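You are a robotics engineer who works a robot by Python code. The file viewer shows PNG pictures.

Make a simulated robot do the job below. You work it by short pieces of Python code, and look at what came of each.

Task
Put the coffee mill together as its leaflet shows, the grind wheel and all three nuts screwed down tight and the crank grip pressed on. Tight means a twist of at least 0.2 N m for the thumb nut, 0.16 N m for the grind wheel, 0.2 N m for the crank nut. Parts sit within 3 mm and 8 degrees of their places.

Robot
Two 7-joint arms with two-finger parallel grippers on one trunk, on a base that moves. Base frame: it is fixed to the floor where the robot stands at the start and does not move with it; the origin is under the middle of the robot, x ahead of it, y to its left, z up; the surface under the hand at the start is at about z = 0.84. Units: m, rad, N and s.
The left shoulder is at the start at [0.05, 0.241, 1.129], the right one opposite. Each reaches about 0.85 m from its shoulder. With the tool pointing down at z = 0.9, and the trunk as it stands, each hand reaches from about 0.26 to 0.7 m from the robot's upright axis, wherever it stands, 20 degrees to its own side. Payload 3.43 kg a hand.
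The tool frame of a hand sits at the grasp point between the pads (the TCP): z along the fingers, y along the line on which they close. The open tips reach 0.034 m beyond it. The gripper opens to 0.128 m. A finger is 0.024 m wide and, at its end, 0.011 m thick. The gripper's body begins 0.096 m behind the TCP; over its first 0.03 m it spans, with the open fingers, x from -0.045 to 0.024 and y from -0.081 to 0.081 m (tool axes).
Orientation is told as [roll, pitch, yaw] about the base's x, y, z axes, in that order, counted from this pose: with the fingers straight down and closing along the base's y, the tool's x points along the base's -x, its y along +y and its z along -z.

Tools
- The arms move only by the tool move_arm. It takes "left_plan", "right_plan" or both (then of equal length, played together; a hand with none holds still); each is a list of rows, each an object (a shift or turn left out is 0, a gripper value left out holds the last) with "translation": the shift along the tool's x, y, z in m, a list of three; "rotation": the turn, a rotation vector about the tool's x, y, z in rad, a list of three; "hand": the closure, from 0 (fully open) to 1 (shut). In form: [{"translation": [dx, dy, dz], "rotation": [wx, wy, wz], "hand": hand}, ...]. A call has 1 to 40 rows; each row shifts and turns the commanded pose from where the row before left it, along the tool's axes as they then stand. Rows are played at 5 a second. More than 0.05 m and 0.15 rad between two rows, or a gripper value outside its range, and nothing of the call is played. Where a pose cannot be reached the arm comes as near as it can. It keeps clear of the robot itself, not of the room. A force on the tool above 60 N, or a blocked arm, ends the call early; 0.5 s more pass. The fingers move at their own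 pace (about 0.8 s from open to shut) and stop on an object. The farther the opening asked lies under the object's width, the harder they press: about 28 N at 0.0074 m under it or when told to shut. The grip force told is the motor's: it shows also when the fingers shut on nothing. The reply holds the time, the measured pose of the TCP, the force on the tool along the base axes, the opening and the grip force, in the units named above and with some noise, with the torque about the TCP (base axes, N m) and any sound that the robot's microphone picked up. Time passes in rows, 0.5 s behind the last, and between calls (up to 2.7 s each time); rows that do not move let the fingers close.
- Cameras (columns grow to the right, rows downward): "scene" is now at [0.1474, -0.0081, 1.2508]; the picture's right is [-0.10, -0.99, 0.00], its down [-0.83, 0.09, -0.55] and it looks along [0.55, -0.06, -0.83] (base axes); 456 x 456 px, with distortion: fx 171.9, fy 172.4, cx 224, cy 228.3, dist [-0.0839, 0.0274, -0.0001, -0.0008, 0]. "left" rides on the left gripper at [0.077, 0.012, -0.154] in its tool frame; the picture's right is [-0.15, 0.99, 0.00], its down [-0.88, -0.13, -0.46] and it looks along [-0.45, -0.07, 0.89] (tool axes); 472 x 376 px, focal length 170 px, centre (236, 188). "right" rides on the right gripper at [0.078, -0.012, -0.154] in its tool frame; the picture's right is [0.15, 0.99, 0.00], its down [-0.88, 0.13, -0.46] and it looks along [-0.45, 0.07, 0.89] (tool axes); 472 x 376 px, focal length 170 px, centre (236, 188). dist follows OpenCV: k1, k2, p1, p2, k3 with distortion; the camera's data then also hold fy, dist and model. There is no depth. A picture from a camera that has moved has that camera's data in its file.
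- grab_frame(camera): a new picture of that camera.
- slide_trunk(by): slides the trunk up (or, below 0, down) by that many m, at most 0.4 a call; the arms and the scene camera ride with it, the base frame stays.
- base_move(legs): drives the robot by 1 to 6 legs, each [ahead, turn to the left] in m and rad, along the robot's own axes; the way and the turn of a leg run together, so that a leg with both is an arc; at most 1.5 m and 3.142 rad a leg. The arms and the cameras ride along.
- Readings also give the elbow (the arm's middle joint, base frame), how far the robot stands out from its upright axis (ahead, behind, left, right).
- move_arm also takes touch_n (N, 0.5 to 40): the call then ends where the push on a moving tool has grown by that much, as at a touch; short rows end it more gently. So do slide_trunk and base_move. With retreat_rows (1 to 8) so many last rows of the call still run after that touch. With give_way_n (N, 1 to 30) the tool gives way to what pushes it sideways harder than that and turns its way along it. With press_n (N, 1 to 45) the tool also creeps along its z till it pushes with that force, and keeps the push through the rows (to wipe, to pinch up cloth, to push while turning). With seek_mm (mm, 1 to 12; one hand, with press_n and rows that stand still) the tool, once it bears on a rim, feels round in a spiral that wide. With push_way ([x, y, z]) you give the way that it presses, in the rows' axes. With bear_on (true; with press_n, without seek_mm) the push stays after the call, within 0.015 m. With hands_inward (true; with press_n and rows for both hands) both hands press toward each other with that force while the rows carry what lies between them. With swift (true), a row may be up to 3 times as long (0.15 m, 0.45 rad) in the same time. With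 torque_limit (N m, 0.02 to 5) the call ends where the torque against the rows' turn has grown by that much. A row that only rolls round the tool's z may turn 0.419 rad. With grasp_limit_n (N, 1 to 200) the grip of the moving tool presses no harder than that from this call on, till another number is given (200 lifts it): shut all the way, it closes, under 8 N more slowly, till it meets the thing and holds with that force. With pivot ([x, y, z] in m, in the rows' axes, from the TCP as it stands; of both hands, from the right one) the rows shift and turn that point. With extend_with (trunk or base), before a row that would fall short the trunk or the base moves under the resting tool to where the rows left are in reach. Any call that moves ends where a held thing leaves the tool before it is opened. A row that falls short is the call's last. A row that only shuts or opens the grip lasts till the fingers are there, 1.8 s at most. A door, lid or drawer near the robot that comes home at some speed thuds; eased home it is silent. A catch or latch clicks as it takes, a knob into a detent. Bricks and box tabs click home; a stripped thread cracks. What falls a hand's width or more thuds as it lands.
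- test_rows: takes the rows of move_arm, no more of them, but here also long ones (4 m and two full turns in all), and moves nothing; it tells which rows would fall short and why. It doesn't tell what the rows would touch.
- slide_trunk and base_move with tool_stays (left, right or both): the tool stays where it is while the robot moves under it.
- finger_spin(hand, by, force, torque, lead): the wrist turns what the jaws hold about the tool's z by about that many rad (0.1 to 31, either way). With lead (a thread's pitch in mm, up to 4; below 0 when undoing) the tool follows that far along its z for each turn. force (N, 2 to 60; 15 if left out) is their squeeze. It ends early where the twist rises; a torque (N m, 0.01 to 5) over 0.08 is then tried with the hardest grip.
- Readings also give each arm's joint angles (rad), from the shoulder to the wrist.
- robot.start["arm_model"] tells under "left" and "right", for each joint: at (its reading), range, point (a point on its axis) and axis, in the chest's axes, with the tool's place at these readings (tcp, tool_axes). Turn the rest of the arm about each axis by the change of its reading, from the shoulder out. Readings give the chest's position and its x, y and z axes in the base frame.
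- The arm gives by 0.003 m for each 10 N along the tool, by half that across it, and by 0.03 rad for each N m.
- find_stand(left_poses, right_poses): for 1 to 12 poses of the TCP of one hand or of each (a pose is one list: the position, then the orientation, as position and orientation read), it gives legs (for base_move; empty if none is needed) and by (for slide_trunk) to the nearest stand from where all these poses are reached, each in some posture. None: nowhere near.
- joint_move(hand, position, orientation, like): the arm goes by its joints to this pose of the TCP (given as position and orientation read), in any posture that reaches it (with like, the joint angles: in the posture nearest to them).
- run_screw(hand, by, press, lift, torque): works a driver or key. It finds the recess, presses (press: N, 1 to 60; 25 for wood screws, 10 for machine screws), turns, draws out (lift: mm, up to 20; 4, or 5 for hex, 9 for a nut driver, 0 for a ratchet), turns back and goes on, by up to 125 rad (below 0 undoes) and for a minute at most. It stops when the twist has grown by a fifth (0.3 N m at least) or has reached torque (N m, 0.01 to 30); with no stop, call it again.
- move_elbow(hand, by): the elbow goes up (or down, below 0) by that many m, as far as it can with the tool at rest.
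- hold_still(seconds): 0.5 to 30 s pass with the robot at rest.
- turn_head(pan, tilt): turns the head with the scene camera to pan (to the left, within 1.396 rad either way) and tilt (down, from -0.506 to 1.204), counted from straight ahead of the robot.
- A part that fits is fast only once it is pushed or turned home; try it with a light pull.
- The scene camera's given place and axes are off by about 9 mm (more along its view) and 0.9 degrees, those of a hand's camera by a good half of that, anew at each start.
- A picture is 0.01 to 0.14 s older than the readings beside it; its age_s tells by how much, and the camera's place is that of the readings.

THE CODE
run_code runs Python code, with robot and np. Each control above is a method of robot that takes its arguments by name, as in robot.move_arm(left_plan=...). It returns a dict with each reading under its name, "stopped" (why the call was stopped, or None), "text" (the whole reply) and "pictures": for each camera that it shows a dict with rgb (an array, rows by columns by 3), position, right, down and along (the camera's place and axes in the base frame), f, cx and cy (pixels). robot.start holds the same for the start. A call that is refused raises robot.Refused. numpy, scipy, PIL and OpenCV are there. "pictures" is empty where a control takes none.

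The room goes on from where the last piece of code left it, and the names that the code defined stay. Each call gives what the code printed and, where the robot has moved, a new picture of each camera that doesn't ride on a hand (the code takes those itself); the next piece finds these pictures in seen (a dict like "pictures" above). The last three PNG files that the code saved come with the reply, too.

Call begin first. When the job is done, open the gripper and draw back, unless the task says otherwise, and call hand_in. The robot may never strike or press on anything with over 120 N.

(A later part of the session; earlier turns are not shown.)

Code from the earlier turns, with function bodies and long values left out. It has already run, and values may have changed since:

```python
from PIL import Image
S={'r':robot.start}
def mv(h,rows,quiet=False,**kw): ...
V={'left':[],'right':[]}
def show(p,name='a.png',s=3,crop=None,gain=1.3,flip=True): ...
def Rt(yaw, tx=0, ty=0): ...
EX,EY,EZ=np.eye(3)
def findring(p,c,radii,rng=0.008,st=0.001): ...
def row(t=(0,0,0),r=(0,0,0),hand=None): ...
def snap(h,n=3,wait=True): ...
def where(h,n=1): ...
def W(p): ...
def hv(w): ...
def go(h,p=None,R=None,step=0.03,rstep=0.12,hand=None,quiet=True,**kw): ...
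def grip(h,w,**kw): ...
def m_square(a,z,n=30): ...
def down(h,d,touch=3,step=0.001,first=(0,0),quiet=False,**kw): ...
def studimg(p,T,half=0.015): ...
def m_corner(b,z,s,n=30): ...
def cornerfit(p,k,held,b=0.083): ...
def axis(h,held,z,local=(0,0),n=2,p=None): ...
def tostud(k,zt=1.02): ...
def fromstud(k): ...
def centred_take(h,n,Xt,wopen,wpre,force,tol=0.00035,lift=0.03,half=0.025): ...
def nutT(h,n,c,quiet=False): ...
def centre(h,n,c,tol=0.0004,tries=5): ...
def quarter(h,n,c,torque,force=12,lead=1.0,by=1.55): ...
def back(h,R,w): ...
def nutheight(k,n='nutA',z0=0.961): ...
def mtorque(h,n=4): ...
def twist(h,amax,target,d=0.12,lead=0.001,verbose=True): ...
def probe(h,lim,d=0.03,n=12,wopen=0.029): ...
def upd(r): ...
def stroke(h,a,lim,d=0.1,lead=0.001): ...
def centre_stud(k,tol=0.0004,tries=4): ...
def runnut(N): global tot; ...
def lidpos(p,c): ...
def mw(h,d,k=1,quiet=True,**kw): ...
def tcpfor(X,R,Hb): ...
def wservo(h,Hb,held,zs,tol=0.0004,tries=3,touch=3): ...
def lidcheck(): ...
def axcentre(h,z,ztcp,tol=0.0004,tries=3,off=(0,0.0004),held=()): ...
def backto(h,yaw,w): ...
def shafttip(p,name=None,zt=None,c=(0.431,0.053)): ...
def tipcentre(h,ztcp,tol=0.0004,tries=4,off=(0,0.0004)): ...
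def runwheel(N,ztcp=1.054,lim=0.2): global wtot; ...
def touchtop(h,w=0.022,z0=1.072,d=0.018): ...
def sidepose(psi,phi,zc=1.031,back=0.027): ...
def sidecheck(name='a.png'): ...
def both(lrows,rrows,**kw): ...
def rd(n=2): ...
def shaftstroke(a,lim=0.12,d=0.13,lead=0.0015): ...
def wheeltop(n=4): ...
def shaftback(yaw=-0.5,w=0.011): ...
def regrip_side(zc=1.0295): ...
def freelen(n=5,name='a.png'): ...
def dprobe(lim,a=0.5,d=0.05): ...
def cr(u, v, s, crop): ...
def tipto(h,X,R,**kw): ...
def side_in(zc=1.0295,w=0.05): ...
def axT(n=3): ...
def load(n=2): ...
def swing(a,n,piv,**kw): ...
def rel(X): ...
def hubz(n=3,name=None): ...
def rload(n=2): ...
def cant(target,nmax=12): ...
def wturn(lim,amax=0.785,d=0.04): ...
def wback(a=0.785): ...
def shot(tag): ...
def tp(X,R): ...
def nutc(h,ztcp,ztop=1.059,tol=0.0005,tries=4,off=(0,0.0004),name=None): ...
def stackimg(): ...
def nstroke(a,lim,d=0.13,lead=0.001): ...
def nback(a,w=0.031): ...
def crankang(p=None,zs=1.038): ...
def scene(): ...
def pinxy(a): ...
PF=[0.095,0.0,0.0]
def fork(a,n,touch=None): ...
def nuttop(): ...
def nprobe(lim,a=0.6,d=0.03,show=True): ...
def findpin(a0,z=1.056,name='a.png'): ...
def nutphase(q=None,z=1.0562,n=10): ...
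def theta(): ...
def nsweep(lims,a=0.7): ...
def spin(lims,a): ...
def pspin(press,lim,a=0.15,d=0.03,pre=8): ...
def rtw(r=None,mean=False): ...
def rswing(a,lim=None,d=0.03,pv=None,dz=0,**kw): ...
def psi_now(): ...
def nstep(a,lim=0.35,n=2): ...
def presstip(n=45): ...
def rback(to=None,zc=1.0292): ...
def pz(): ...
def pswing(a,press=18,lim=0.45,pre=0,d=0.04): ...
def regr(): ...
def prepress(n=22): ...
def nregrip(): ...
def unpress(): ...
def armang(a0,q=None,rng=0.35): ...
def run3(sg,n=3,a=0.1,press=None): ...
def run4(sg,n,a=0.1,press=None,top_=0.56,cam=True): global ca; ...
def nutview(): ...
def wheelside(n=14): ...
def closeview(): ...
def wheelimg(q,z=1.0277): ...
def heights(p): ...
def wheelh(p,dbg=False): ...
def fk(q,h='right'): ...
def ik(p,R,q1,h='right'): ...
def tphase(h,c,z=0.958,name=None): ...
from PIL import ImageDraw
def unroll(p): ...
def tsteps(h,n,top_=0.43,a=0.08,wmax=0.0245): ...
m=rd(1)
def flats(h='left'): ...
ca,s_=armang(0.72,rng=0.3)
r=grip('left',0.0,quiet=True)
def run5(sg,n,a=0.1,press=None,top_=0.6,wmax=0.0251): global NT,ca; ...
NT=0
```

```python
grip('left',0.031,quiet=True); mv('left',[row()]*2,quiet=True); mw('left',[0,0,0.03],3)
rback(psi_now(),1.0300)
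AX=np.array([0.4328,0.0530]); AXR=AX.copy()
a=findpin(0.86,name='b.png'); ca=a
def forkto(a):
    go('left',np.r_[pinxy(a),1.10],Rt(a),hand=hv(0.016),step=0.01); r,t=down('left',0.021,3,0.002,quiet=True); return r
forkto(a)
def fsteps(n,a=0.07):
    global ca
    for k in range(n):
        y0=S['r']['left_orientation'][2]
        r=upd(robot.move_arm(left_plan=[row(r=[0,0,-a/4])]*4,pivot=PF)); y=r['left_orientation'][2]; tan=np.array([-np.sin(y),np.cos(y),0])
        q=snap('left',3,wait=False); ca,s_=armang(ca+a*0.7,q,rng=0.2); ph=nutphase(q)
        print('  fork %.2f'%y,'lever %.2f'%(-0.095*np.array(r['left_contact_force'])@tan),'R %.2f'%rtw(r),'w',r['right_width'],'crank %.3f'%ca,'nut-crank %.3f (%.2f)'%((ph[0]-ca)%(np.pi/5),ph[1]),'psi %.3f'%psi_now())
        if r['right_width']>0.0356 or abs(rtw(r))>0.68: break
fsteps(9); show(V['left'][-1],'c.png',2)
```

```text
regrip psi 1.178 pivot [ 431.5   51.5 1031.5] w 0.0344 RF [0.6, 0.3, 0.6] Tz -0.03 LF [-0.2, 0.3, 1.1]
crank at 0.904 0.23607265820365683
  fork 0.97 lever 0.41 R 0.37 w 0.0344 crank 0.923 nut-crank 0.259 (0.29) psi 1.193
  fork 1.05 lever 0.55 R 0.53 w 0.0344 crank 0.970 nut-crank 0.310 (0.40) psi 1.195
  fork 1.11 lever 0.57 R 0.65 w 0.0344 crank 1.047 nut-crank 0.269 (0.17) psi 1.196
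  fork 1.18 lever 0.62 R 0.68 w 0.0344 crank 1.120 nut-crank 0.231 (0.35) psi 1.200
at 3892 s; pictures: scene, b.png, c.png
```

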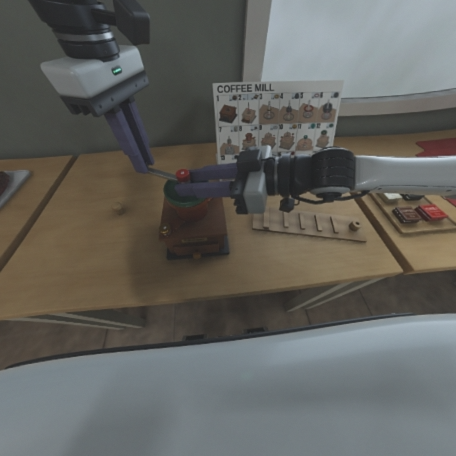

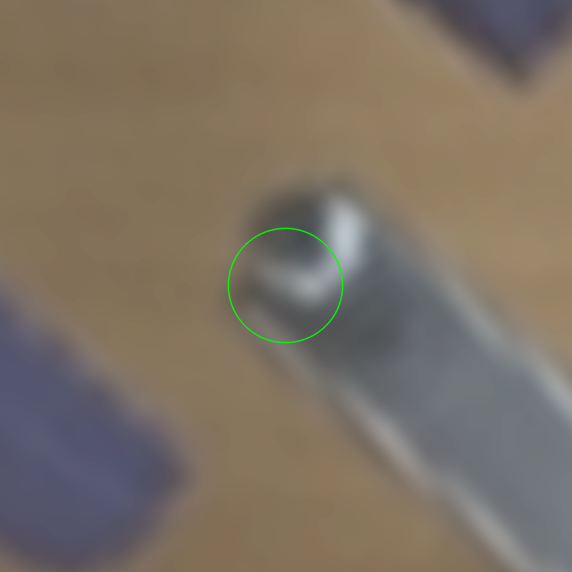

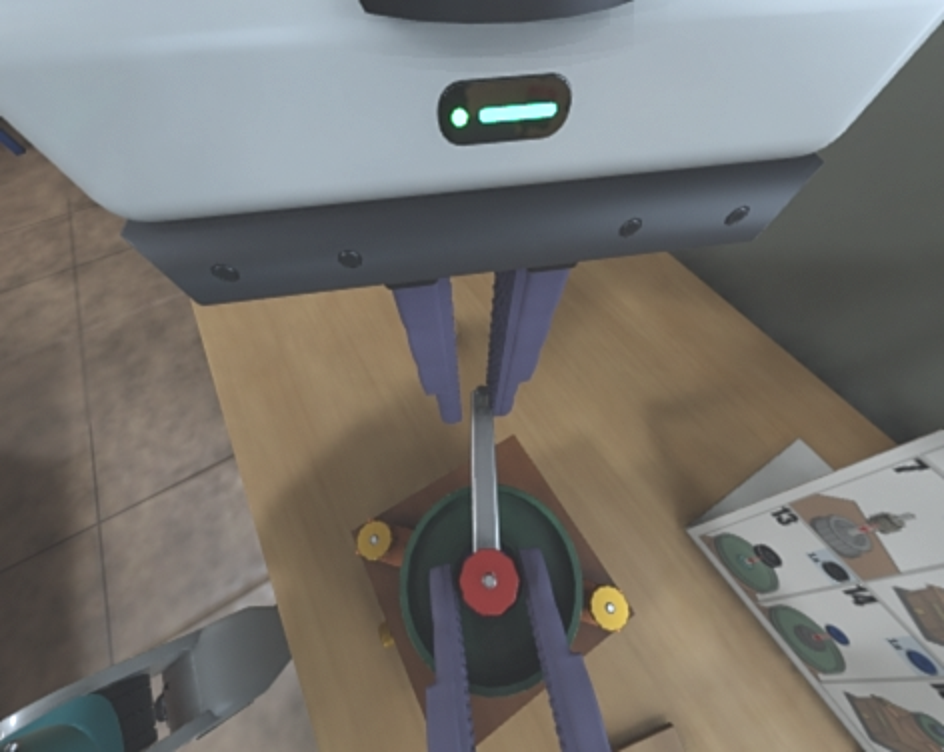

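```python
def fstep1(a,cam=True):
    global ca
    r=upd(robot.move_arm(left_plan=[row(r=[0,0,-a/3])]*3,pivot=PF)); y=r['left_orientation'][2]; tan=np.array([-np.sin(y),np.cos(y),0])
    q=snap('left',3,wait=False); lev=-0.095*np.array(r['left_contact_force'])@tan
    X,sc=findring(W(q),np.r_[AXR,1.0562],[0.0128],rng=0.004); A0=AXR.copy(); globals()['AXR']=X[:2].copy(); ca,s_=armang(ca,q,rng=0.15); globals()['AXR']=A0; ph=nutphase(q)
    print('  fork %.3f'%y,'lever %.2f'%lev,'R %.2f'%rtw(r),'w',r['right_width'],'crank %.3f'%ca,'rel %.3f'%(ca-psi_now()),'nut-crank %.3f (%.2f)'%((ph[0]-ca)%(np.pi/5),ph[1]),'hub',np.round(X[:2]*1000,1))
    return lev
m=rd(2); print('resting twist %.2f'%rtw(mean=True))
fstep1(-0.001)
for k in range(10):
    lev=fstep1(-0.025)
    if lev<-0.42: break
```

```text
resting twist 0.39
  fork 1.186 lever 0.35 R 0.35 w 0.0344 crank 1.084 rel -0.105 nut-crank 0.370 (0.04) hub [430.9  54.7]
  fork 1.163 lever 0.07 R 0.12 w 0.0344 crank 1.080 rel -0.103 nut-crank 0.383 (0.13) hub [431.6  55.7]
  fork 1.129 lever -0.05 R -0.01 w 0.0344 crank 1.080 rel -0.105 nut-crank 0.282 (0.14) hub [431.8  55.2]
  fork 1.107 lever 0.03 R 0.01 w 0.0344 crank 1.084 rel -0.101 nut-crank 0.369 (0.17) hub [431.6  56.1]
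  fork 1.085 lever 0.04 R 0.04 w 0.0344 crank 1.084 rel -0.099 nut-crank 0.297 (0.16) hub [431.   55.6]
  fork 1.058 lever 0.00 R -0.02 w 0.0344 crank 1.080 rel -0.101 nut-crank 0.353 (0.19) hub [431.6  55.4]
  fork 1.035 lever -0.24 R -0.20 w 0.0344 crank 1.072 rel -0.104 nut-crank 0.263 (0.25) hub [432.   54.6]
  fork 1.009 lever -0.23 R -0.26 w 0.0344 crank 1.058 rel -0.117 nut-crank 0.306 (0.13) hub [432.5  54.9]
  fork 0.985 lever -0.47 R -0.37 w 0.0343 crank 1.038 rel -0.132 nut-crank 0.212 (0.20) hub [433.2  54.5]
at 3901 s; pictures: scene
```

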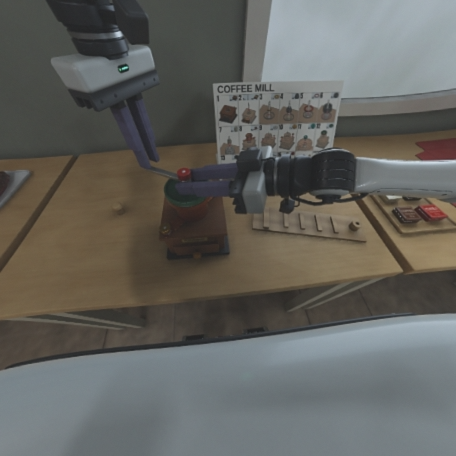

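```python
for k in range(12):
    lev=fstep1(0.03 if k<4 else 0.025)
    if lev>0.56 or rtw()>0.6: break
fork(-0.03,2); m=rd(1); print(np.round(m,2))
```

```text
fork 1.008 lever -0.18 R -0.08 w 0.0343 crank 1.040 rel -0.136 nut-crank 0.306 (0.31) hub [431.5  54.9]
  fork 1.041 lever -0.05 R -0.02 w 0.0343 crank 1.044 rel -0.136 nut-crank 0.261 (0.27) hub [431.9  55.5]
  fork 1.077 lever 0.06 R -0.02 w 0.0343 crank 1.046 rel -0.134 nut-crank 0.288 (0.19) hub [432.2  55.2]
  fork 1.102 lever 0.00 R 0.01 w 0.0343 crank 1.040 rel -0.140 nut-crank 0.310 (0.12) hub [432.   55.1]
  fork 1.123 lever 0.23 R 0.10 w 0.0343 crank 1.048 rel -0.133 nut-crank 0.236 (0.20) hub [431.6  55.1]
  fork 1.149 lever 0.36 R 0.38 w 0.0343 crank 1.063 rel -0.123 nut-crank 0.298 (0.23) hub [431.   55.9]
  fork 1.174 lever 0.41 R 0.38 w 0.0343 crank 1.075 rel -0.115 nut-crank 0.330 (0.25) hub [430.5  55.8]
  fork 1.201 lever 0.40 R 0.47 w 0.0343 crank 1.099 rel -0.094 nut-crank 0.295 (0.22) hub [430.6  55.8]
  fork 1.230 lever 0.46 R 0.47 w 0.0343 crank 1.125 rel -0.068 nut-crank 0.321 (0.24) hub [430.   55.4]
  fork 1.251 lever 0.42 R 0.35 w 0.0343 crank 1.145 rel -0.049 nut-crank 0.362 (0.17) hub [430.6  55.9]
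  fork 1.274 lever 0.47 R 0.48 w 0.0343 crank 1.171 rel -0.021 nut-crank 0.393 (0.08) hub [429.5  54.8]
  fork 1.301 lever 0.45 R 0.45 w 0.0343 crank 1.199 rel 0.009 nut-crank 0.388 (0.11) hub [429.7  55.5]
fork 1.301->1.273 free push tan -1.55 (first -1.52) rad 0.84 z -0.03 => 0.147 N m | R twist 0.148 w 0.0343
[ 1.38  0.12 -0.25  0.02 -0.04 -0.01 -2.01 -0.4  -0.21  0.    0.1   0.17]
at 3914 s; pictures: scene
```

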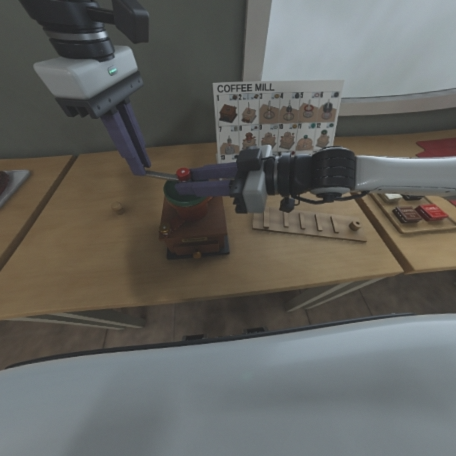

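```python
def fstep2(a=0.07):
    global ca
    r=upd(robot.move_arm(left_plan=[row(r=[0,0,-a/4])]*4,pivot=PF)); y=r['left_orientation'][2]; tan=np.array([-np.sin(y),np.cos(y),0]); lev=-0.095*np.array(r['left_contact_force'])@tan; tw=rtw(r)
    q=snap('left',6); rest=rtw(mean=True)
    X,sc=findring(W(q),np.r_[AXR,1.0562],[0.0128],rng=0.004); A0=AXR.copy(); globals()['AXR']=X[:2].copy(); ca,s_=armang(ca+a*0.7,q,rng=0.15); globals()['AXR']=A0; ph=nutphase(q)
    h=heights(snap('right',4,wait=False))
    print('  fork %.3f'%y,'lever %.2f'%lev,'R %.2f'%tw,'rest %.2f'%rest,'w',r['right_width'],'crank %.3f'%ca,'rel %.3f'%(ca-psi_now()),'nut-crank %.3f (%.2f)'%((ph[0]-ca)%(np.pi/5),ph[1]),'hub',np.round(h[0][:2],2))
    return (lev+tw)/2
for k in range(6):
    v=fstep2()
    if v>0.7 or S['r']['right_width']>0.0355: break
show(V['left'][-1],'c.png',2)
```

```text
fork 1.337 lever 0.48 R 0.41 rest 0.40 w 0.0343 crank 1.241 rel 0.050 nut-crank 0.371 (0.07) hub [21.29 12.43]
  fork 1.407 lever 0.62 R 0.55 rest 0.42 w 0.0343 crank 1.300 rel 0.107 nut-crank 0.353 (0.09) hub [21.36 12.47]
  fork 1.479 lever 0.43 R 0.53 rest 0.39 w 0.0343 crank 1.371 rel 0.181 nut-crank 0.322 (0.30) hub [21.42 12.55]
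  fork 1.546 lever 0.52 R 0.59 rest 0.44 w 0.0344 crank 1.450 rel 0.258 nut-crank 0.331 (0.23) hub [21.44 12.56]
  fork 1.622 lever 0.49 R 0.53 rest 0.37 w 0.0344 crank 1.521 rel 0.332 nut-crank 0.284 (0.36) hub [21.44 12.59]
  fork 1.687 lever 0.52 R 0.57 rest 0.41 w 0.0344 crank 1.600 rel 0.406 nut-crank 0.269 (0.43) hub [21.47 12.61]
at 3923 s; pictures: scene, c.png
```

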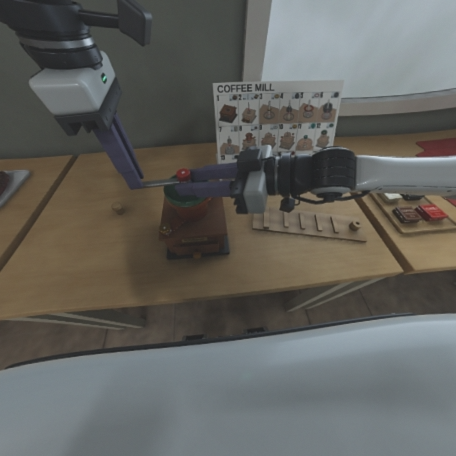

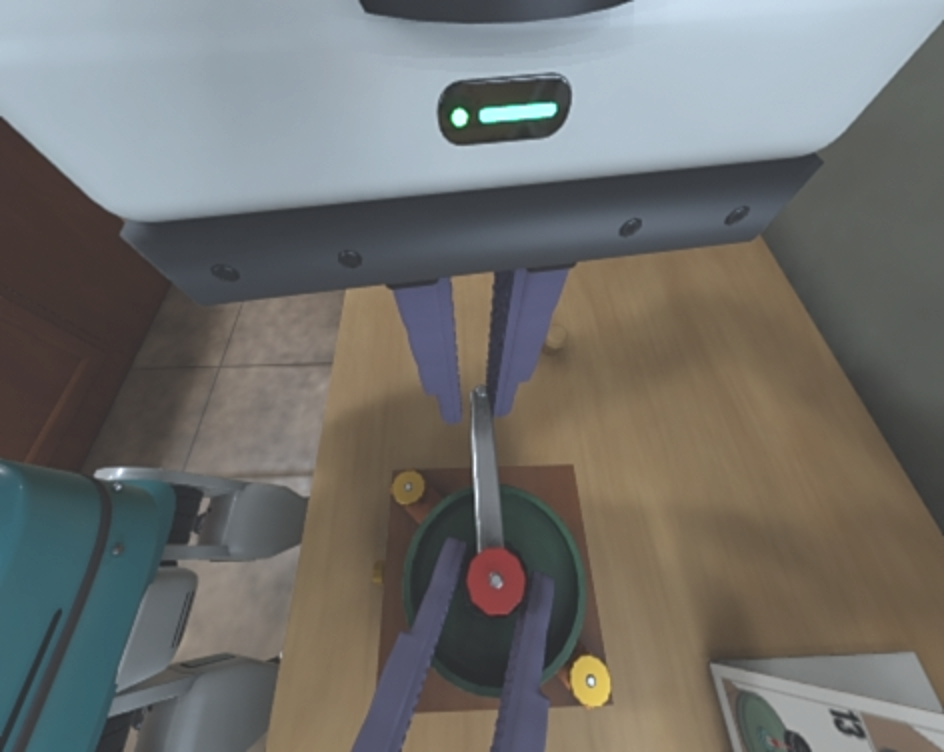

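```python
def crankto(a_t):
    """swing the free rotor with the fork till the crank points at a_t"""
    global ca
    for k in range(3):
        q=snap('left',3); ca,s_=armang(ca,q,rng=0.25); e=a_t-ca
        if abs(e)<0.025: break
        y=S['r']['left_orientation'][2]; tgt=a_t+np.sign(e)*0.075; n=max(2,int(abs(tgt-y)/0.04))
        upd(robot.move_arm(left_plan=[row(r=[0,0,-(tgt-y)/n])]*n,pivot=PF)); ca=a_t
    print('   crank at %.3f'%ca)
def leverstroke():
    global ca
    y=S['r']['left_orientation'][2]; fork(ca-y,2)
    grip('right',0.046,quiet=True); mv('right',[row()]*2,quiet=True)
    crankto(ca-np.pi/4)
    y=S['r']['left_orientation'][2]; fork(ca-y,2)
    rback(psi_now(),1.0305)
    for k in range(6):
        v=fstep2(0.145)
        if v>0.72 or S['r']['right_width']>0.0357 or ca-psi_now()>0.36: break
leverstroke()
```

```text
fork 1.690->1.600 free push tan 0.17 (first -0.20) rad -0.18 z 0.18 => -0.016 N m | R twist -0.018 w 0.0344
   crank at 0.792
fork 0.741->0.785 free push tan -0.01 (first -0.14) rad 0.14 z -0.14 => 0.001 N m | R twist -0.013 w 0.0465
   regrip psi 1.178 pivot [ 433.9   53.8 1030.2] w 0.0345 RF [-0.4, 0.7, -0.1] Tz 0.01 LF [0.2, -0.1, -0.7]
  fork 0.936 lever 0.41 R 0.40 rest 0.29 w 0.0345 crank 0.838 rel -0.354 nut-crank 0.331 (0.24) hub [21.25 12.47]
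  fork 1.084 lever 0.65 R 0.58 rest 0.41 w 0.0346 crank 0.962 rel -0.234 nut-crank 0.334 (0.40) hub [21.29 12.5 ]
  fork 1.226 lever 0.53 R 0.41 rest 0.33 w 0.0346 crank 1.119 rel -0.075 nut-crank 0.367 (0.24) hub [21.45 12.61]
  fork 1.376 lever 0.54 R 0.48 rest 0.32 w 0.0346 crank 1.278 rel 0.086 nut-crank 0.389 (0.12) hub [21.39 12.53]
  fork 1.517 lever 0.49 R 0.40 rest 0.34 w 0.0346 crank 1.434 rel 0.246 nut-crank 0.314 (0.31) hub [21.44 12.58]
  fork 1.663 lever 0.42 R 0.45 rest 0.32 w 0.0346 crank 1.573 rel 0.379 nut-crank 0.338 (0.10) hub [21.44 12.63]
at 3949 s; pictures: scene
```

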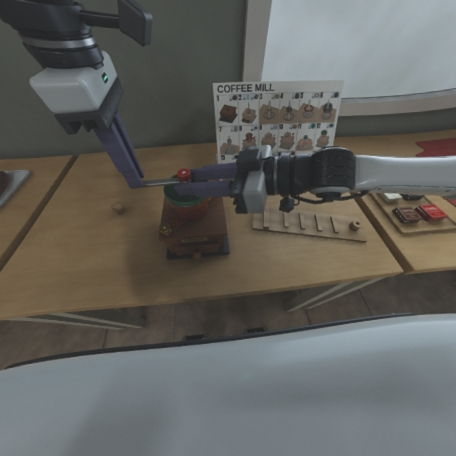

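```python
leverstroke(); leverstroke(); print(wheelh(snap('right',8))[0])
```

```text
fork 1.664->1.575 free push tan -0.01 (first -1.20) rad -0.28 z -0.12 => 0.001 N m | R twist -0.003 w 0.0346
   crank at 0.788
fork 0.712->0.789 free push tan -0.29 (first 0.00) rad 0.04 z 0.18 => 0.027 N m | R twist -0.013 w 0.0465
   regrip psi 1.181 pivot [ 433.1   53.9 1029.5] w 0.0343 RF [-0.6, 0.3, 0.3] Tz -0.02 LF [-0.2, -0.5, -0.2]
  fork 0.934 lever 0.38 R 0.42 rest 0.26 w 0.0343 crank 0.837 rel -0.350 nut-crank 0.356 (0.23) hub [21.2  12.35]
  fork 1.083 lever 0.38 R 0.41 rest 0.28 w 0.0343 crank 0.987 rel -0.201 nut-crank 0.324 (0.31) hub [21.22 12.38]
  fork 1.230 lever 0.44 R 0.34 rest 0.22 w 0.0343 crank 1.152 rel -0.030 nut-crank 0.289 (0.10) hub [21.21 12.35]
  fork 1.369 lever 0.28 R 0.35 rest 0.16 w 0.0343 crank 1.300 rel 0.113 nut-crank 0.432 (0.20) hub [21.34 12.51]
  fork 1.510 lever 0.32 R 0.29 rest 0.21 w 0.0343 crank 1.455 rel 0.270 nut-crank 0.327 (0.20) hub [21.35 12.58]
  fork 1.659 lever 0.27 R 0.29 rest 0.14 w 0.0343 crank 1.610 rel 0.428 nut-crank 0.235 (0.32) hub [21.39 12.64]
fork 1.663->1.609 free push tan 0.01 (first 0.59) rad 0.01 z -0.01 => -0.001 N m | R twist 0.003 w 0.0343
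   crank at 0.825
fork 0.756->0.820 free push tan 0.23 (first 0.06) rad 0.28 z -0.10 => -0.022 N m | R twist -0.033 w 0.0465
   regrip psi 1.181 pivot [ 433.6   53.2 1030.5] w 0.0346 RF [-1.5, 0.0, -0.5] Tz 0.03 LF [0.3, 0.2, 0.3]
  fork 0.969 lever 0.19 R 0.25 rest 0.12 w 0.0344 crank 0.908 rel -0.274 nut-crank 0.382 (0.31) hub [21.48 12.63]
  fork 1.112 lever 0.23 R 0.21 rest 0.09 w 0.0344 crank 1.062 rel -0.120 nut-crank 0.304 (0.14) hub [21.5  12.63]
  fork 1.258 lever 0.27 R 0.19 rest 0.05 w 0.0344 crank 1.209 rel 0.030 nut-crank 0.549 (0.10) hub [21.51 12.63]
  fork 1.403 lever 0.16 R 0.12 rest 0.05 w 0.0344 crank 1.361 rel 0.180 nut-crank 0.398 (0.20) hub [21.55 12.63]
  fork 1.551 lever 0.10 R 0.14 rest 0.08 w 0.0344 crank 1.514 rel 0.332 nut-crank 0.214 (0.22) hub [21.56 12.68]
  fork 1.692 lever 0.10 R 0.14 rest 0.08 w 0.0344 crank 1.661 rel 0.481 nut-crank 0.263 (0.28) hub [21.58 12.78]
[np.float64(10.156219582363901), np.float64(7.814453878709813), np.float64(7.8990963102738565), np.float64(23.680749303116073)]
at 4005 s; pictures: scene
```

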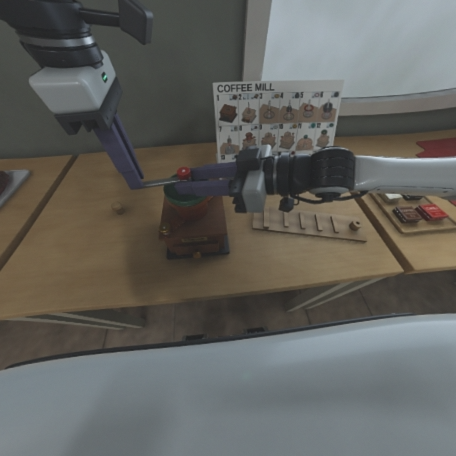

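```python
y=S['r']['left_orientation'][2]; fork(ca-y,2)
grip('right',0.046,quiet=True); mv('right',[row()]*2,quiet=True)
crankto(ca-np.pi/4); y=S['r']['left_orientation'][2]; fork(ca-y,2)
grip('left',0.031,quiet=True); mw('left',[0,0,0.03],3)
rback(psi_now(),1.0305)
go('left',[0.4325,0.053,1.108],Rt(1.3),step=0.02,rstep=0.14)
p,X=nutc('left',1.0835,ztop=1.0562); r=grip('left',0.0,quiet=True); print(r['left_width'])
for i in range(7):
    r,tu=nprobe(0.3,-0.45,d=0.08)
    if r['stopped']: break
grip('left',0.031,quiet=True); mv('left',[row()]*2,quiet=True); mw('left',[0,0,0.022],4)
go('left',[0.433,0.053,1.106],Rt(2.5),step=0.01,rstep=0.14)
p=snap('right',6); print(heights(p)[0],wheelh(p)[0]); print(armang(1.0,rng=0.6))
```

```text
fork 1.692->1.666 free push tan -0.07 (first 0.07) rad -0.19 z 0.00 => 0.007 N m | R twist 0.013 w 0.0344
   crank at 0.876
fork 0.809->0.875 free push tan 0.05 (first 0.13) rad 0.12 z -0.29 => -0.004 N m | R twist -0.021 w 0.0466
   regrip psi 1.180 pivot [ 432.    52.6 1030.2] w 0.0342 RF [-2.0, -1.4, -0.1] Tz 0.04 LF [-0.8, -0.1, 0.6]
  nut err [ 0.11 -0.44 -0.54] world [ 433.4   53.5 1056.2] tcp [ 433.4   53.5 1083. ]
0.0244
limit 0.30 turned -0.454 of -0.45 free end Tz L -0.11 R 0.08 w 0.0243 0.0342 Fz 0.6 0.1 []
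limit 0.30 turned -0.446 of -0.45 free end Tz L -0.02 R 0.08 w 0.0243 0.0342 Fz 0.7 0.8 []
limit 0.30 turned -0.448 of -0.45 free end Tz L 0.01 R 0.06 w 0.0243 0.0342 Fz 0.6 1.1 []
limit 0.30 turned -0.450 of -0.45 free end Tz L -0.06 R 0.1 w 0.0243 0.0342 Fz 0.8 0.0 []
limit 0.30 turned -0.456 of -0.45 free end Tz L -0.04 R 0.09 w 0.0244 0.0342 Fz 0.2 0.8 []
limit 0.30 turned -0.451 of -0.45 free end Tz L 0.0 R 0.1 w 0.0244 0.0342 Fz 1.6 -0.2 []
limit 0.30 turned -0.444 of -0.45 free end Tz L -0.07 R 0.07 w 0.0244 0.0342 Fz 1.7 0.1 []
[  21.9687   13.2942 1020.2121] [np.float64(8.187551281734429), np.float64(7.205341928566895), np.float64(8.037063248623744), np.float64(10.511925293879472)]
(np.float64(0.9121039049984829), np.float64(0.2705707123412041))
at 4050 s; pictures: scene
```

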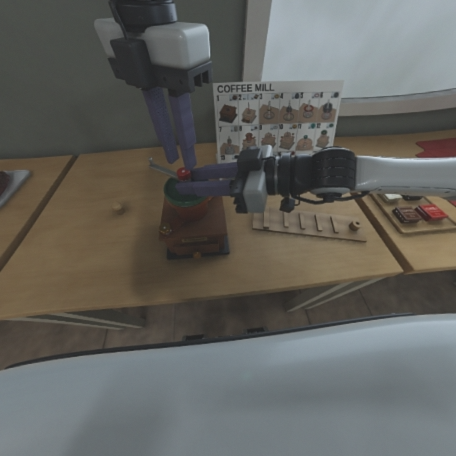

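```python
grip('right',0.046,quiet=True)
p,X=nutc('left',1.104,ztop=1.057,off=(0,0)); AXR=X[:2].copy(); print('AXR',AXR)
presstip(45)
rback(psi_now(),1.0315); m=prepress(15)
UN=[]
def wsteps(a,n,top_=0.45):
    for k in range(n):
        r,tu=rswing(a,0.7,d=abs(a)/4); tw=rtw(r); p=snap('right',3,wait=False); g,ps=unroll(p); UN.append((g,'%.2f %.2f'%(psi_now(),tw)))
        if r['stopped'] or abs(tw)>top_: break
def showun(name='a.png'):
    im=Image.fromarray(np.vstack([np.vstack([g,np.zeros((2,825))]) for g,l in UN]).astype(np.uint8)).convert('RGB'); dr=ImageDraw.Draw(im)
    for k,(g,l) in enumerate(UN): dr.text((5,k*36+10),l,fill=(255,255,0))
    im.save(name)
g,ps=unroll(snap('right',3)); UN.append((g,'%.2f start'%psi_now()))
wsteps(0.08,2); wsteps(-0.08,8); showun(); print(S['r']['right_joint angles'],S['r']['right_elbow'])
```

```text
nut err [ 0.08  0.14 -0.03] world [ 432.9   53.6 1057. ] tcp [ 432.7   53.9 1104. ]
AXR [0.4329 0.0536]
  nut err [0.11 0.1  0.02] world [ 433.    53.7 1057. ] tcp [ 432.7   53.9 1104. ]
tips at 1.0578 STOP
LF [-1.4, 0.4, 45.5] [0.4313, 0.0507, 1.0923]
   regrip psi 1.174 pivot [ 433.    53.1 1030.8] w 0.0344 RF [-1.5, 1.9, 0.7] Tz 0.02 LF [0.1, -0.6, 45.4]
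   base: Tz -0.065 twist -0.118 RF [-2.2  0.9 14.5] LF [-0.1 -0.2 44.2] pz 1.0311
psi 1.176->1.114 lim 0.7 free twist 0.377 (Tz 0.39) RF [-0.9, -0.5, 13.6] w 0.0344 | LF [-0.5, 0.4, 44.6] LTz -0.16 Lz 1.0915
psi 1.113->1.024 lim 0.7 free twist 0.322 (Tz 0.33) RF [-0.2, 0.3, 13.9] w 0.0344 | LF [-0.1, -0.2, 44.2] LTz -0.07 Lz 1.0914
psi 1.024->1.089 lim 0.7 free twist -0.312 (Tz -0.26) RF [-1.1, 2.6, 14.1] w 0.0344 | LF [-0.8, 0.4, 44.2] LTz 0.03 Lz 1.0914
psi 1.087->1.179 lim 0.7 free twist -0.308 (Tz -0.25) RF [-2.5, 0.5, 13.2] w 0.0344 | LF [0.6, 0.0, 44.1] LTz 0.02 Lz 1.0914
psi 1.178->1.253 lim 0.7 free twist -0.177 (Tz -0.12) RF [-2.4, 0.8, 14.0] w 0.0344 | LF [0.0, -0.3, 43.2] LTz 0.04 Lz 1.0914
psi 1.253->1.337 lim 0.7 free twist -0.190 (Tz -0.14) RF [-2.3, -0.2, 14.6] w 0.0344 | LF [0.9, -0.6, 45.0] LTz 0.04 Lz 1.0913
psi 1.336->1.415 lim 0.7 free twist -0.104 (Tz -0.02) RF [-3.8, -0.1, 12.9] w 0.0344 | LF [2.4, 0.7, 43.3] LTz 0.0 Lz 1.0913
psi 1.415->1.499 lim 0.7 free twist -0.071 (Tz -0.03) RF [-1.7, 1.1, 14.4] w 0.0344 | LF [1.3, 0.7, 43.7] LTz 0.01 Lz 1.0913
psi 1.498->1.578 lim 0.7 free twist -0.032 (Tz 0.03) RF [-2.8, -0.4, 14.4] w 0.0344 | LF [0.4, -0.4, 44.6] LTz -0.01 Lz 1.0913
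psi 1.578->1.659 lim 0.7 free twist -0.041 (Tz 0.02) RF [-2.7, 0.6, 14.5] w 0.0344 | LF [1.4, 0.7, 44.5] LTz 0.04 Lz 1.0913
[2.133, 0.517, -2.45, 1.798, -2.423, -0.742, -2.201] [0.2928, -0.3838, 1.2619]
at 4083 s; pictures: scene, a.png
```

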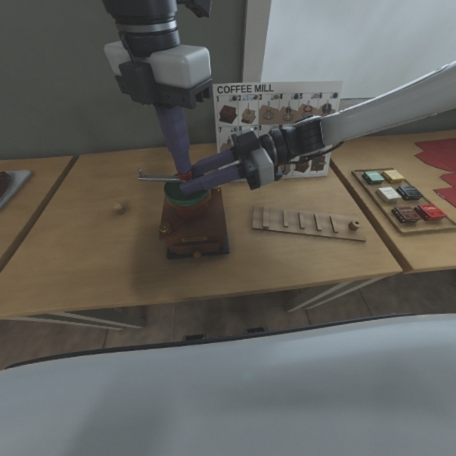

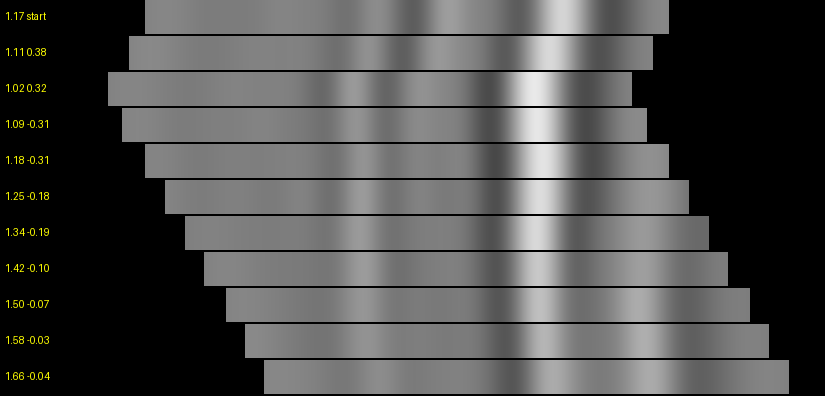

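```python
UN=[]; g,ps=unroll(snap('right',3)); UN.append((g,'%.2f start'%psi_now()))
m=prepress(19)
wsteps(0.08,8,top_=0.43); showun(); print(S['r']['right_joint angles'],S['r']['right_elbow'])
```

```text
base: Tz 0.045 twist -0.015 RF [-2.6 -1.3 20.1] LF [ 1.4  0.2 43.2] pz 1.0312
psi 1.659->1.584 lim 0.7 free twist 0.019 (Tz 0.07) RF [-2.3, -0.8, 19.6] w 0.0342 | LF [0.8, 0.9, 43.6] LTz -0.01 Lz 1.0913
psi 1.584->1.502 lim 0.7 free twist 0.031 (Tz 0.09) RF [-2.6, -0.1, 20.2] w 0.0342 | LF [1.1, 0.3, 44.1] LTz -0.06 Lz 1.0913
psi 1.501->1.429 lim 0.7 free twist 0.099 (Tz 0.13) RF [-0.8, 2.6, 19.2] w 0.0342 | LF [0.8, -0.5, 42.6] LTz -0.01 Lz 1.0913
psi 1.427->1.346 lim 0.7 free twist 0.107 (Tz 0.14) RF [-1.2, 1.1, 19.6] w 0.0342 | LF [0.7, 0.3, 43.6] LTz -0.02 Lz 1.0913
psi 1.345->1.268 lim 0.7 free twist 0.161 (Tz 0.16) RF [-0.3, -0.9, 18.9] w 0.0342 | LF [-0.7, 0.3, 44.7] LTz 0.0 Lz 1.0919
psi 1.268->1.187 lim 0.7 free twist 0.249 (Tz 0.22) RF [1.5, 0.2, 18.9] w 0.0342 | LF [-1.5, 0.4, 44.6] LTz -0.02 Lz 1.0919
psi 1.188->1.111 lim 0.7 free twist 0.338 (Tz 0.33) RF [1.5, 1.8, 17.3] w 0.0342 | LF [0.4, 0.0, 45.2] LTz -0.03 Lz 1.0919
psi 1.110->1.027 lim 0.7 free twist 0.256 (Tz 0.23) RF [0.2, -1.8, 16.7] w 0.0342 | LF [-0.9, 0.9, 43.1] LTz -0.1 Lz 1.0919
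[1.267, 0.831, -1.389, 2.354, -2.625, 0.6, -2.246] [0.268, -0.4578, 1.067]
at 4095 s; pictures: scene, a.png
```

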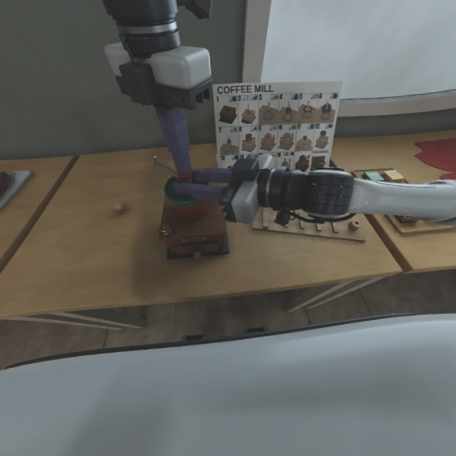

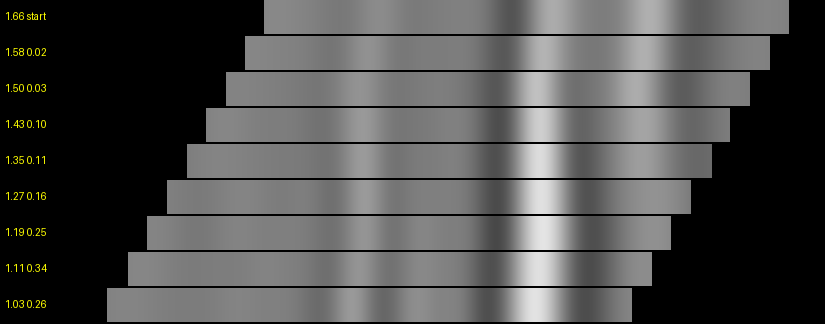

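```python
unpress()
mw('left',[0,0,0.034],8); m=rd(1); print(np.round(m,1),S['r']['left_position'])
unpress()
r,tu=rswing(psi_now()-1.17,0.25)
rback(psi_now(),1.0315); print(S['r']['right_joint angles'],S['r']['right_elbow'])
grip('left',0.031,quiet=True)
go('left',[0.4325,0.053,1.10],Rt(4.5),step=0.01,rstep=0.14)
t,Ra=where('right'); ez=Ra.T@EZ
r=upd(robot.move_arm(right_plan=[row()]*8,press_n=22,push_way=[float(-x) for x in ez],bear_on=True)); m=rd(1); print(np.round(m[6:],2),pz())
p,X=nutc('left',1.0840,ztop=1.0568); r=grip('left',0.0,quiet=True); print(r['left_width'])
NT=0
for i in range(8):
    r,tu=nstroke(0.4,0.3,d=0.07); NT+=tu
    if r['stopped']: break
print(NT,S['r']['left_orientation'])
```

```text
right unloaded [-0.9  0.6  2.6] pz 1.0303
[ 0.2  0.   0.1 -0.   0.  -0.  -2.3  1.2  3.9  0.2  0.2  0. ] [0.4335, 0.0523, 1.1017]
   right unloaded [-2.9  1.2  1.1] pz 1.0302
psi 1.020->1.168 lim 0.25 free twist -0.032 (Tz 0.03) RF [-2.9, 0.6, 0.5] w 0.0342 | LF [0.0, -0.1, -0.1] LTz 0.02 Lz 1.1014
   regrip psi 1.166 pivot [ 433.    53.9 1031.7] w 0.0344 RF [-3.5, -0.8, 0.1] Tz 0.09 LF [-0.1, 0.4, 0.3]
[1.464, 0.881, -1.552, 2.271, -2.299, 0.361, -2.494] [0.2605, -0.4709, 1.1092]
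[-1.29  0.18 22.01  0.46  0.02  0.03] 1.030806340290032
  nut err [-0.24 -0.25  0.8 ] world [ 433.8   53.7 1056.8] tcp [ 433.8   53.9 1084.8]
0.0243
limit 0.3 turned 0.40 free L F [0.3 2.1 0.3] Tz -0.02 w 0.0243 | R F [-2.5 -1.8 21.3] Tz 0.0 w 0.0344
limit 0.3 turned 0.41 free L F [ 0.6  1.5 -0.4] Tz 0.01 w 0.0243 | R F [-2.2 -2.2 21.3] Tz 0.02 w 0.0344
limit 0.3 turned 0.40 free L F [0.3 1.7 0. ] Tz -0.01 w 0.0243 | R F [-2.1 -2.  21.2] Tz 0.03 w 0.0344
limit 0.3 turned 0.40 free L F [0.4 1.5 0.2] Tz 0.0 w 0.0243 | R F [-2.  -2.1 21.4] Tz 0.02 w 0.0344
limit 0.3 turned 0.41 free L F [ 0.6  0.7 -0.2] Tz -0.03 w 0.0243 | R F [-2.4 -0.6 20.9] Tz 0.05 w 0.0344
limit 0.3 turned 0.40 free L F [ 0.9  0.8 -0.2] Tz 0.03 w 0.0243 | R F [-1.9 -1.4 21.3] Tz -0.01 w 0.0344
limit 0.3 turned 0.40 free L F [ 0.2  1.2 -0.2] Tz 0.06 w 0.0243 | R F [-2.  -1.7 21.2] Tz -0.03 w 0.0344
limit 0.3 turned 0.40 free L F [-1.8  1.4 -0.1] Tz 0.02 w 0.0243 | R F [-1.5 -1.8 21. ] Tz -0.04 w 0.0344
3.2011853071795855 [0.006, -0.005, 1.306]
at 4141 s; pictures: scene
```

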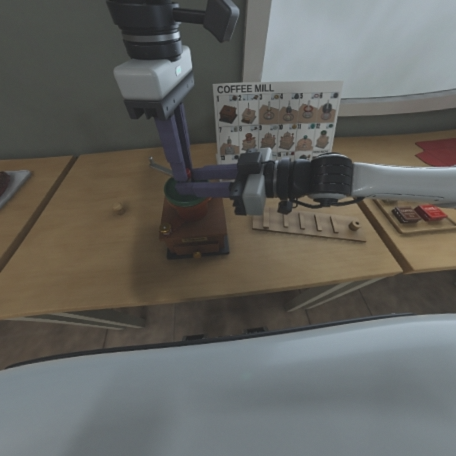

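```python
grip('left',0.031,quiet=True); mv('left',[row()]*2,quiet=True)
mv('left',[row(r=[0,0,-np.pi/10])]*10,quiet=True)
p,X=nutc('left',1.0830,ztop=1.0562); r=grip('left',0.0,quiet=True); print(r['left_width'],r['left_contact_force'])
ca,s_=armang(0.8,rng=0.4); print(ca,s_)
run5(1,18,a=0.18,top_=0.40,wmax=0.025)
```

```text
nut err [-0.12 -0.22  0.  ] world [ 433.    53.5 1056.2] tcp [ 432.8   53.7 1083. ]
0.0241 [0.7, -0.2, -0.3]
0.9199209856008035 0.18871826965018346
   NT 3.38 yaw 4.27 L 0.08 R 0.06 Fz 0.1 20.7 w 0.0241 0.0344 z 1.0828 crank 0.894 (0.19) 
   NT 3.55 yaw 4.09 L 0.11 R 0.12 Fz 0.2 20.6 w 0.0241 0.0344 z 1.0828 crank 0.880 (0.20) 
   NT 3.73 yaw 3.91 L 0.13 R 0.11 Fz -0.2 20.8 w 0.0241 0.0344 z 1.0828 crank 0.850 (0.21) 
   NT 3.91 yaw 3.73 L 0.12 R 0.16 Fz 0.5 20.8 w 0.0241 0.0344 z 1.0828 crank 0.836 (0.21) 
   NT 4.09 yaw 3.55 L 0.19 R 0.22 Fz 0.7 20.9 w 0.0241 0.0344 z 1.0834 crank 0.790 (0.22) 
   NT 4.27 yaw 3.37 L 0.18 R 0.19 Fz 0.4 21.0 w 0.0241 0.0344 z 1.0834 crank 0.756 (0.23) 
   NT 4.45 yaw 3.20 L 0.22 R 0.23 Fz 0.8 20.1 w 0.0241 0.0344 z 1.0834 crank 0.722 (0.23) 
   NT 4.63 yaw 3.02 L 0.18 R 0.20 Fz -0.2 20.3 w 0.0241 0.0344 z 1.0834 crank 0.696 (0.25) 
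   NT 4.81 yaw 2.83 L 0.25 R 0.26 Fz -0.5 20.2 w 0.0241 0.0344 z 1.0834 crank 0.656 (0.26) 
   NT 4.99 yaw 2.65 L 0.26 R 0.29 Fz -0.2 20.1 w 0.0241 0.0344 z 1.0834 crank 0.628 (0.27) 
   NT 5.17 yaw 2.48 L 0.27 R 0.31 Fz 0.3 21.0 w 0.0241 0.0344 z 1.0833 crank 0.582 (0.27) 
   NT 5.35 yaw 2.29 L 0.23 R 0.27 Fz 0.2 20.2 w 0.0241 0.0344 z 1.0833 crank 0.562 (0.28) 
   NT 5.53 yaw 2.11 L 0.23 R 0.24 Fz 0.4 22.7 w 0.0241 0.0344 z 1.0833 crank 0.518 (0.28) 
   NT 5.71 yaw 1.93 L 0.24 R 0.26 Fz 0.9 22.1 w 0.0241 0.0344 z 1.0833 crank 0.511 (0.28) 
   NT 5.89 yaw 1.76 L 0.28 R 0.23 Fz -0.4 22.5 w 0.0241 0.0344 z 1.0815 crank 0.505 (0.24) 
   NT 6.06 yaw 1.58 L 0.44 R 0.48 Fz -0.2 21.5 w 0.0246 0.0344 z 1.0814 crank 0.477 (0.17)
at 4167 s; pictures: scene
```

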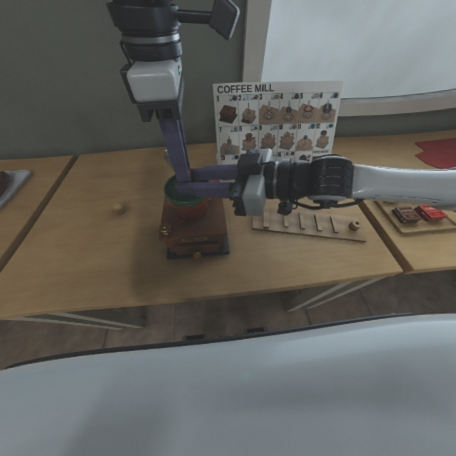

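```python
def nutang(n=8):
    """phase of the nut's facets in the right camera (world angle, rad)"""
    p=snap('right',n); g,ps=unroll(p); v=g[0]; an=np.linspace(-0.4,2.9,825); ok=np.abs(an-ps-0.1)<0.8
    return v,ok,psi_now(),g
def shift(a,b):
    ok=a[1]&b[1]; best=[]
    for s in range(-78,79):
        x=(a[0]-128)[ok]; y=(np.roll(b[0],-s)-128)[ok]; y=np.where(np.roll(b[0],-s)[ok]==0,0,y); best.append((x@y/np.linalg.norm(x)/(np.linalg.norm(y)+1e-9),s))
    c,s=max(best); return -s/250-(a[2]-b[2]),c
def lift_look():
    grip('left',0.031,quiet=True); mv('left',[row()]*2,quiet=True); mw('left',[0,0,0.018],3); return nutang()
print(S['r']['left_orientation'],S['r']['left_position'])
YF=S['r']['left_orientation'][2]+0.05   # flats
A0=lift_look(); UN=[(A0[3],'0')]
def onflats(y):
    go('left',None,Rt(y),rstep=0.14); p,X=nutc('left',1.0825,ztop=1.0560); r=grip('left',0.0,quiet=True); m=rd(1); print('   w',r['left_width'],'L',np.round(m[:6],2),'R',np.round(m[6:],2)); return r
def quick(rows,lim):
    y0=S['r']['left_orientation'][2]; r=upd(robot.move_arm(left_plan=[row(r=[0,0,a]) for a in rows],torque_limit=lim))
    print('   turned %.3f'%((y0-r['left_orientation'][2]+np.pi)%(2*np.pi)-np.pi),'STOP' if r['stopped'] else 'free','end L',r['left_torque'][2],'R %.2f'%-rtw(r),'w',r['left_width'],r['right_width']); return r
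onflats(YF+np.pi/2); quick([0.06]*3,0.55)
A1=lift_look(); UN.append((A1[3],'1')); print('nut turned cw by %.3f (%.2f)'%shift(A0,A1)); showun()
```

```text
[0.001, -0.003, 1.579] [0.4339, 0.0544, 1.0814]
  nut err [ 0.11 -0.28  0.7 ] world [ 432.9   54.3 1056. ] tcp [ 432.8   54.5 1083.2]
   w 0.0247 L [ 0.79  2.42  0.41  0.11 -0.04  0.01] R [-2.78 -1.47 21.78  0.63 -0.02  0.02]
   turned 0.171 free end L 0.39 R 0.35 w 0.0255 0.0344
nut turned cw by 0.010 (1.00)
at 4181 s; pictures: scene, a.png
```

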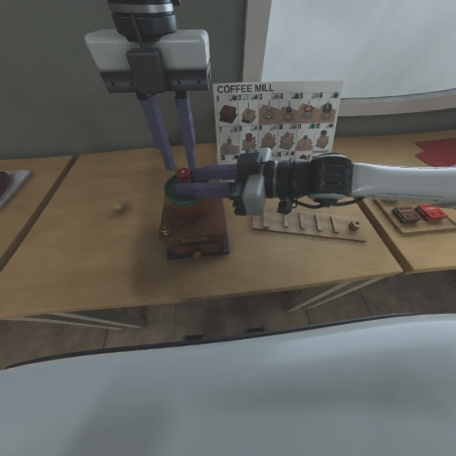

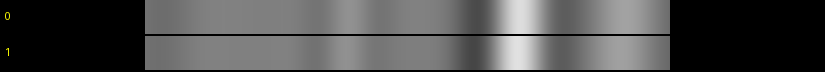

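```python
YF=YF+np.pi/2+0.075
onflats(YF); quick([0.2],0.6)
A2=lift_look(); UN.append((A2[3],'2')); d2,c=shift(A1,A2); print('nut turned cw by %.3f (%.2f)'%(d2,c))
YF-=d2
onflats(YF+0.02); quick([0.3],0.7)
A3=lift_look(); UN.append((A3[3],'3')); d3,c=shift(A2,A3); print('nut turned cw by %.3f (%.2f)'%(d3,c)); YF-=d3; showun()
```

```text
nut err [0.27 0.42 0.89] world [ 432.9   55.6 1056. ] tcp [ 432.6   56.4 1083.4]
   w 0.024 L [ 0.04  0.08 -0.18 -0.01 -0.01  0.03] R [-2.11 -0.25 21.86  0.57 -0.03  0.04]
   turned 0.183 free end L 0.45 R 0.42 w 0.0252 0.0344
nut turned cw by 0.005 (1.00)
  nut err [ 0.2  -0.28  0.38] world [ 433.5   54.  1056. ] tcp [ 433.2   54.1 1082.9]
   w 0.0242 L [0.44 1.1  0.77 0.06 0.   0.02] R [-2.07 -1.04 21.47  0.62 -0.02  0.04]
   turned 0.295 free end L 0.31 R 0.33 w 0.0255 0.0344
nut turned cw by 0.001 (1.00)
at 4199 s; pictures: scene, a.png
```

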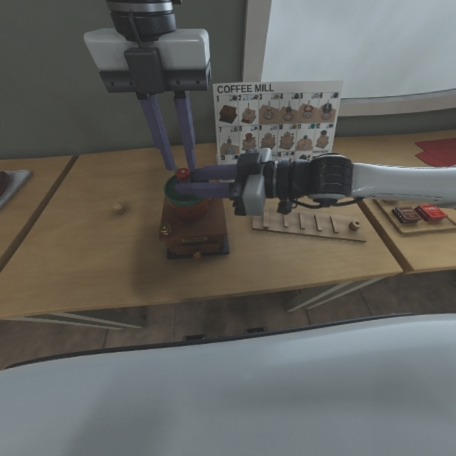

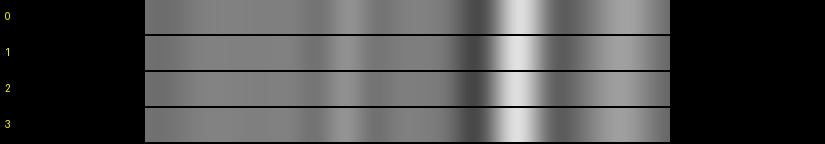

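```python
mw('left',[0,0,0.012],2); unpress(); grip('right',0.046,quiet=True); mv('right',[row()]*2,quiet=True)
AX=np.array([0.4328,0.0535]); AXR=AX.copy()
a=findpin(0.5,name='b.png'); ca=a; forkto(a)
crankto(ca+np.pi/4); y=S['r']['left_orientation'][2]; fork(ca-y,2)
rback(psi_now(),1.0315)
t,Ra=where('right'); ez=Ra.T@EZ
r=upd(robot.move_arm(right_plan=[row()]*8,press_n=25,push_way=[float(-x) for x in ez],bear_on=True)); m=rd(1); print(np.round(m[6:],2),pz())
B0=nutang(); UN=[(B0[3],'0')]
for k in range(4):
    v=fstep2(-0.06); B1=nutang(); UN.append((B1[3],str(k+1))); d,c=shift(B0,B1); print('      nut turned cw by %.3f (%.2f)'%(d,c))
    if d>0.09 or abs(v)>0.75: break
showun()
```

```text
   right unloaded [-3.4  1.5  1.9] pz 1.0297
crank at 0.556 0.21203718799061677
   crank at 1.341
fork 1.414->1.339 free push tan 0.10 (first 0.19) rad 0.17 z 0.10 => -0.010 N m | R twist -0.004 w 0.0463
   regrip psi 1.172 pivot [ 432.5   53.5 1031. ] w 0.0341 RF [-0.3, -0.1, 0.8] Tz 0.01 LF [-0.5, 1.2, -0.1]
[-0.98 -1.61 24.45  0.46 -0.18 -0.03] 1.0311286417975885
  fork 1.283 lever -0.17 R -0.12 rest -0.14 w 0.0342 crank 1.323 rel 0.153 nut-crank 0.463 (0.35) hub [21.14 12.37]
      nut turned cw by -0.006 (1.00)
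  fork 1.221 lever -0.28 R -0.31 rest -0.26 w 0.0342 crank 1.281 rel 0.117 nut-crank 0.479 (0.22) hub [21.06 12.25]
      nut turned cw by 0.025 (0.99)
  fork 1.161 lever -0.40 R -0.42 rest -0.33 w 0.0343 crank 1.231 rel 0.068 nut-crank 0.459 (0.32) hub [21.24 12.3 ]
      nut turned cw by 0.054 (0.97)
  fork 1.100 lever -0.41 R -0.41 rest -0.33 w 0.0343 crank 1.169 rel 0.009 nut-crank 0.444 (0.13) hub [21.3  12.34]
      nut turned cw by 0.097 (0.95)
at 4242 s; pictures: scene, b.png, a.png
```

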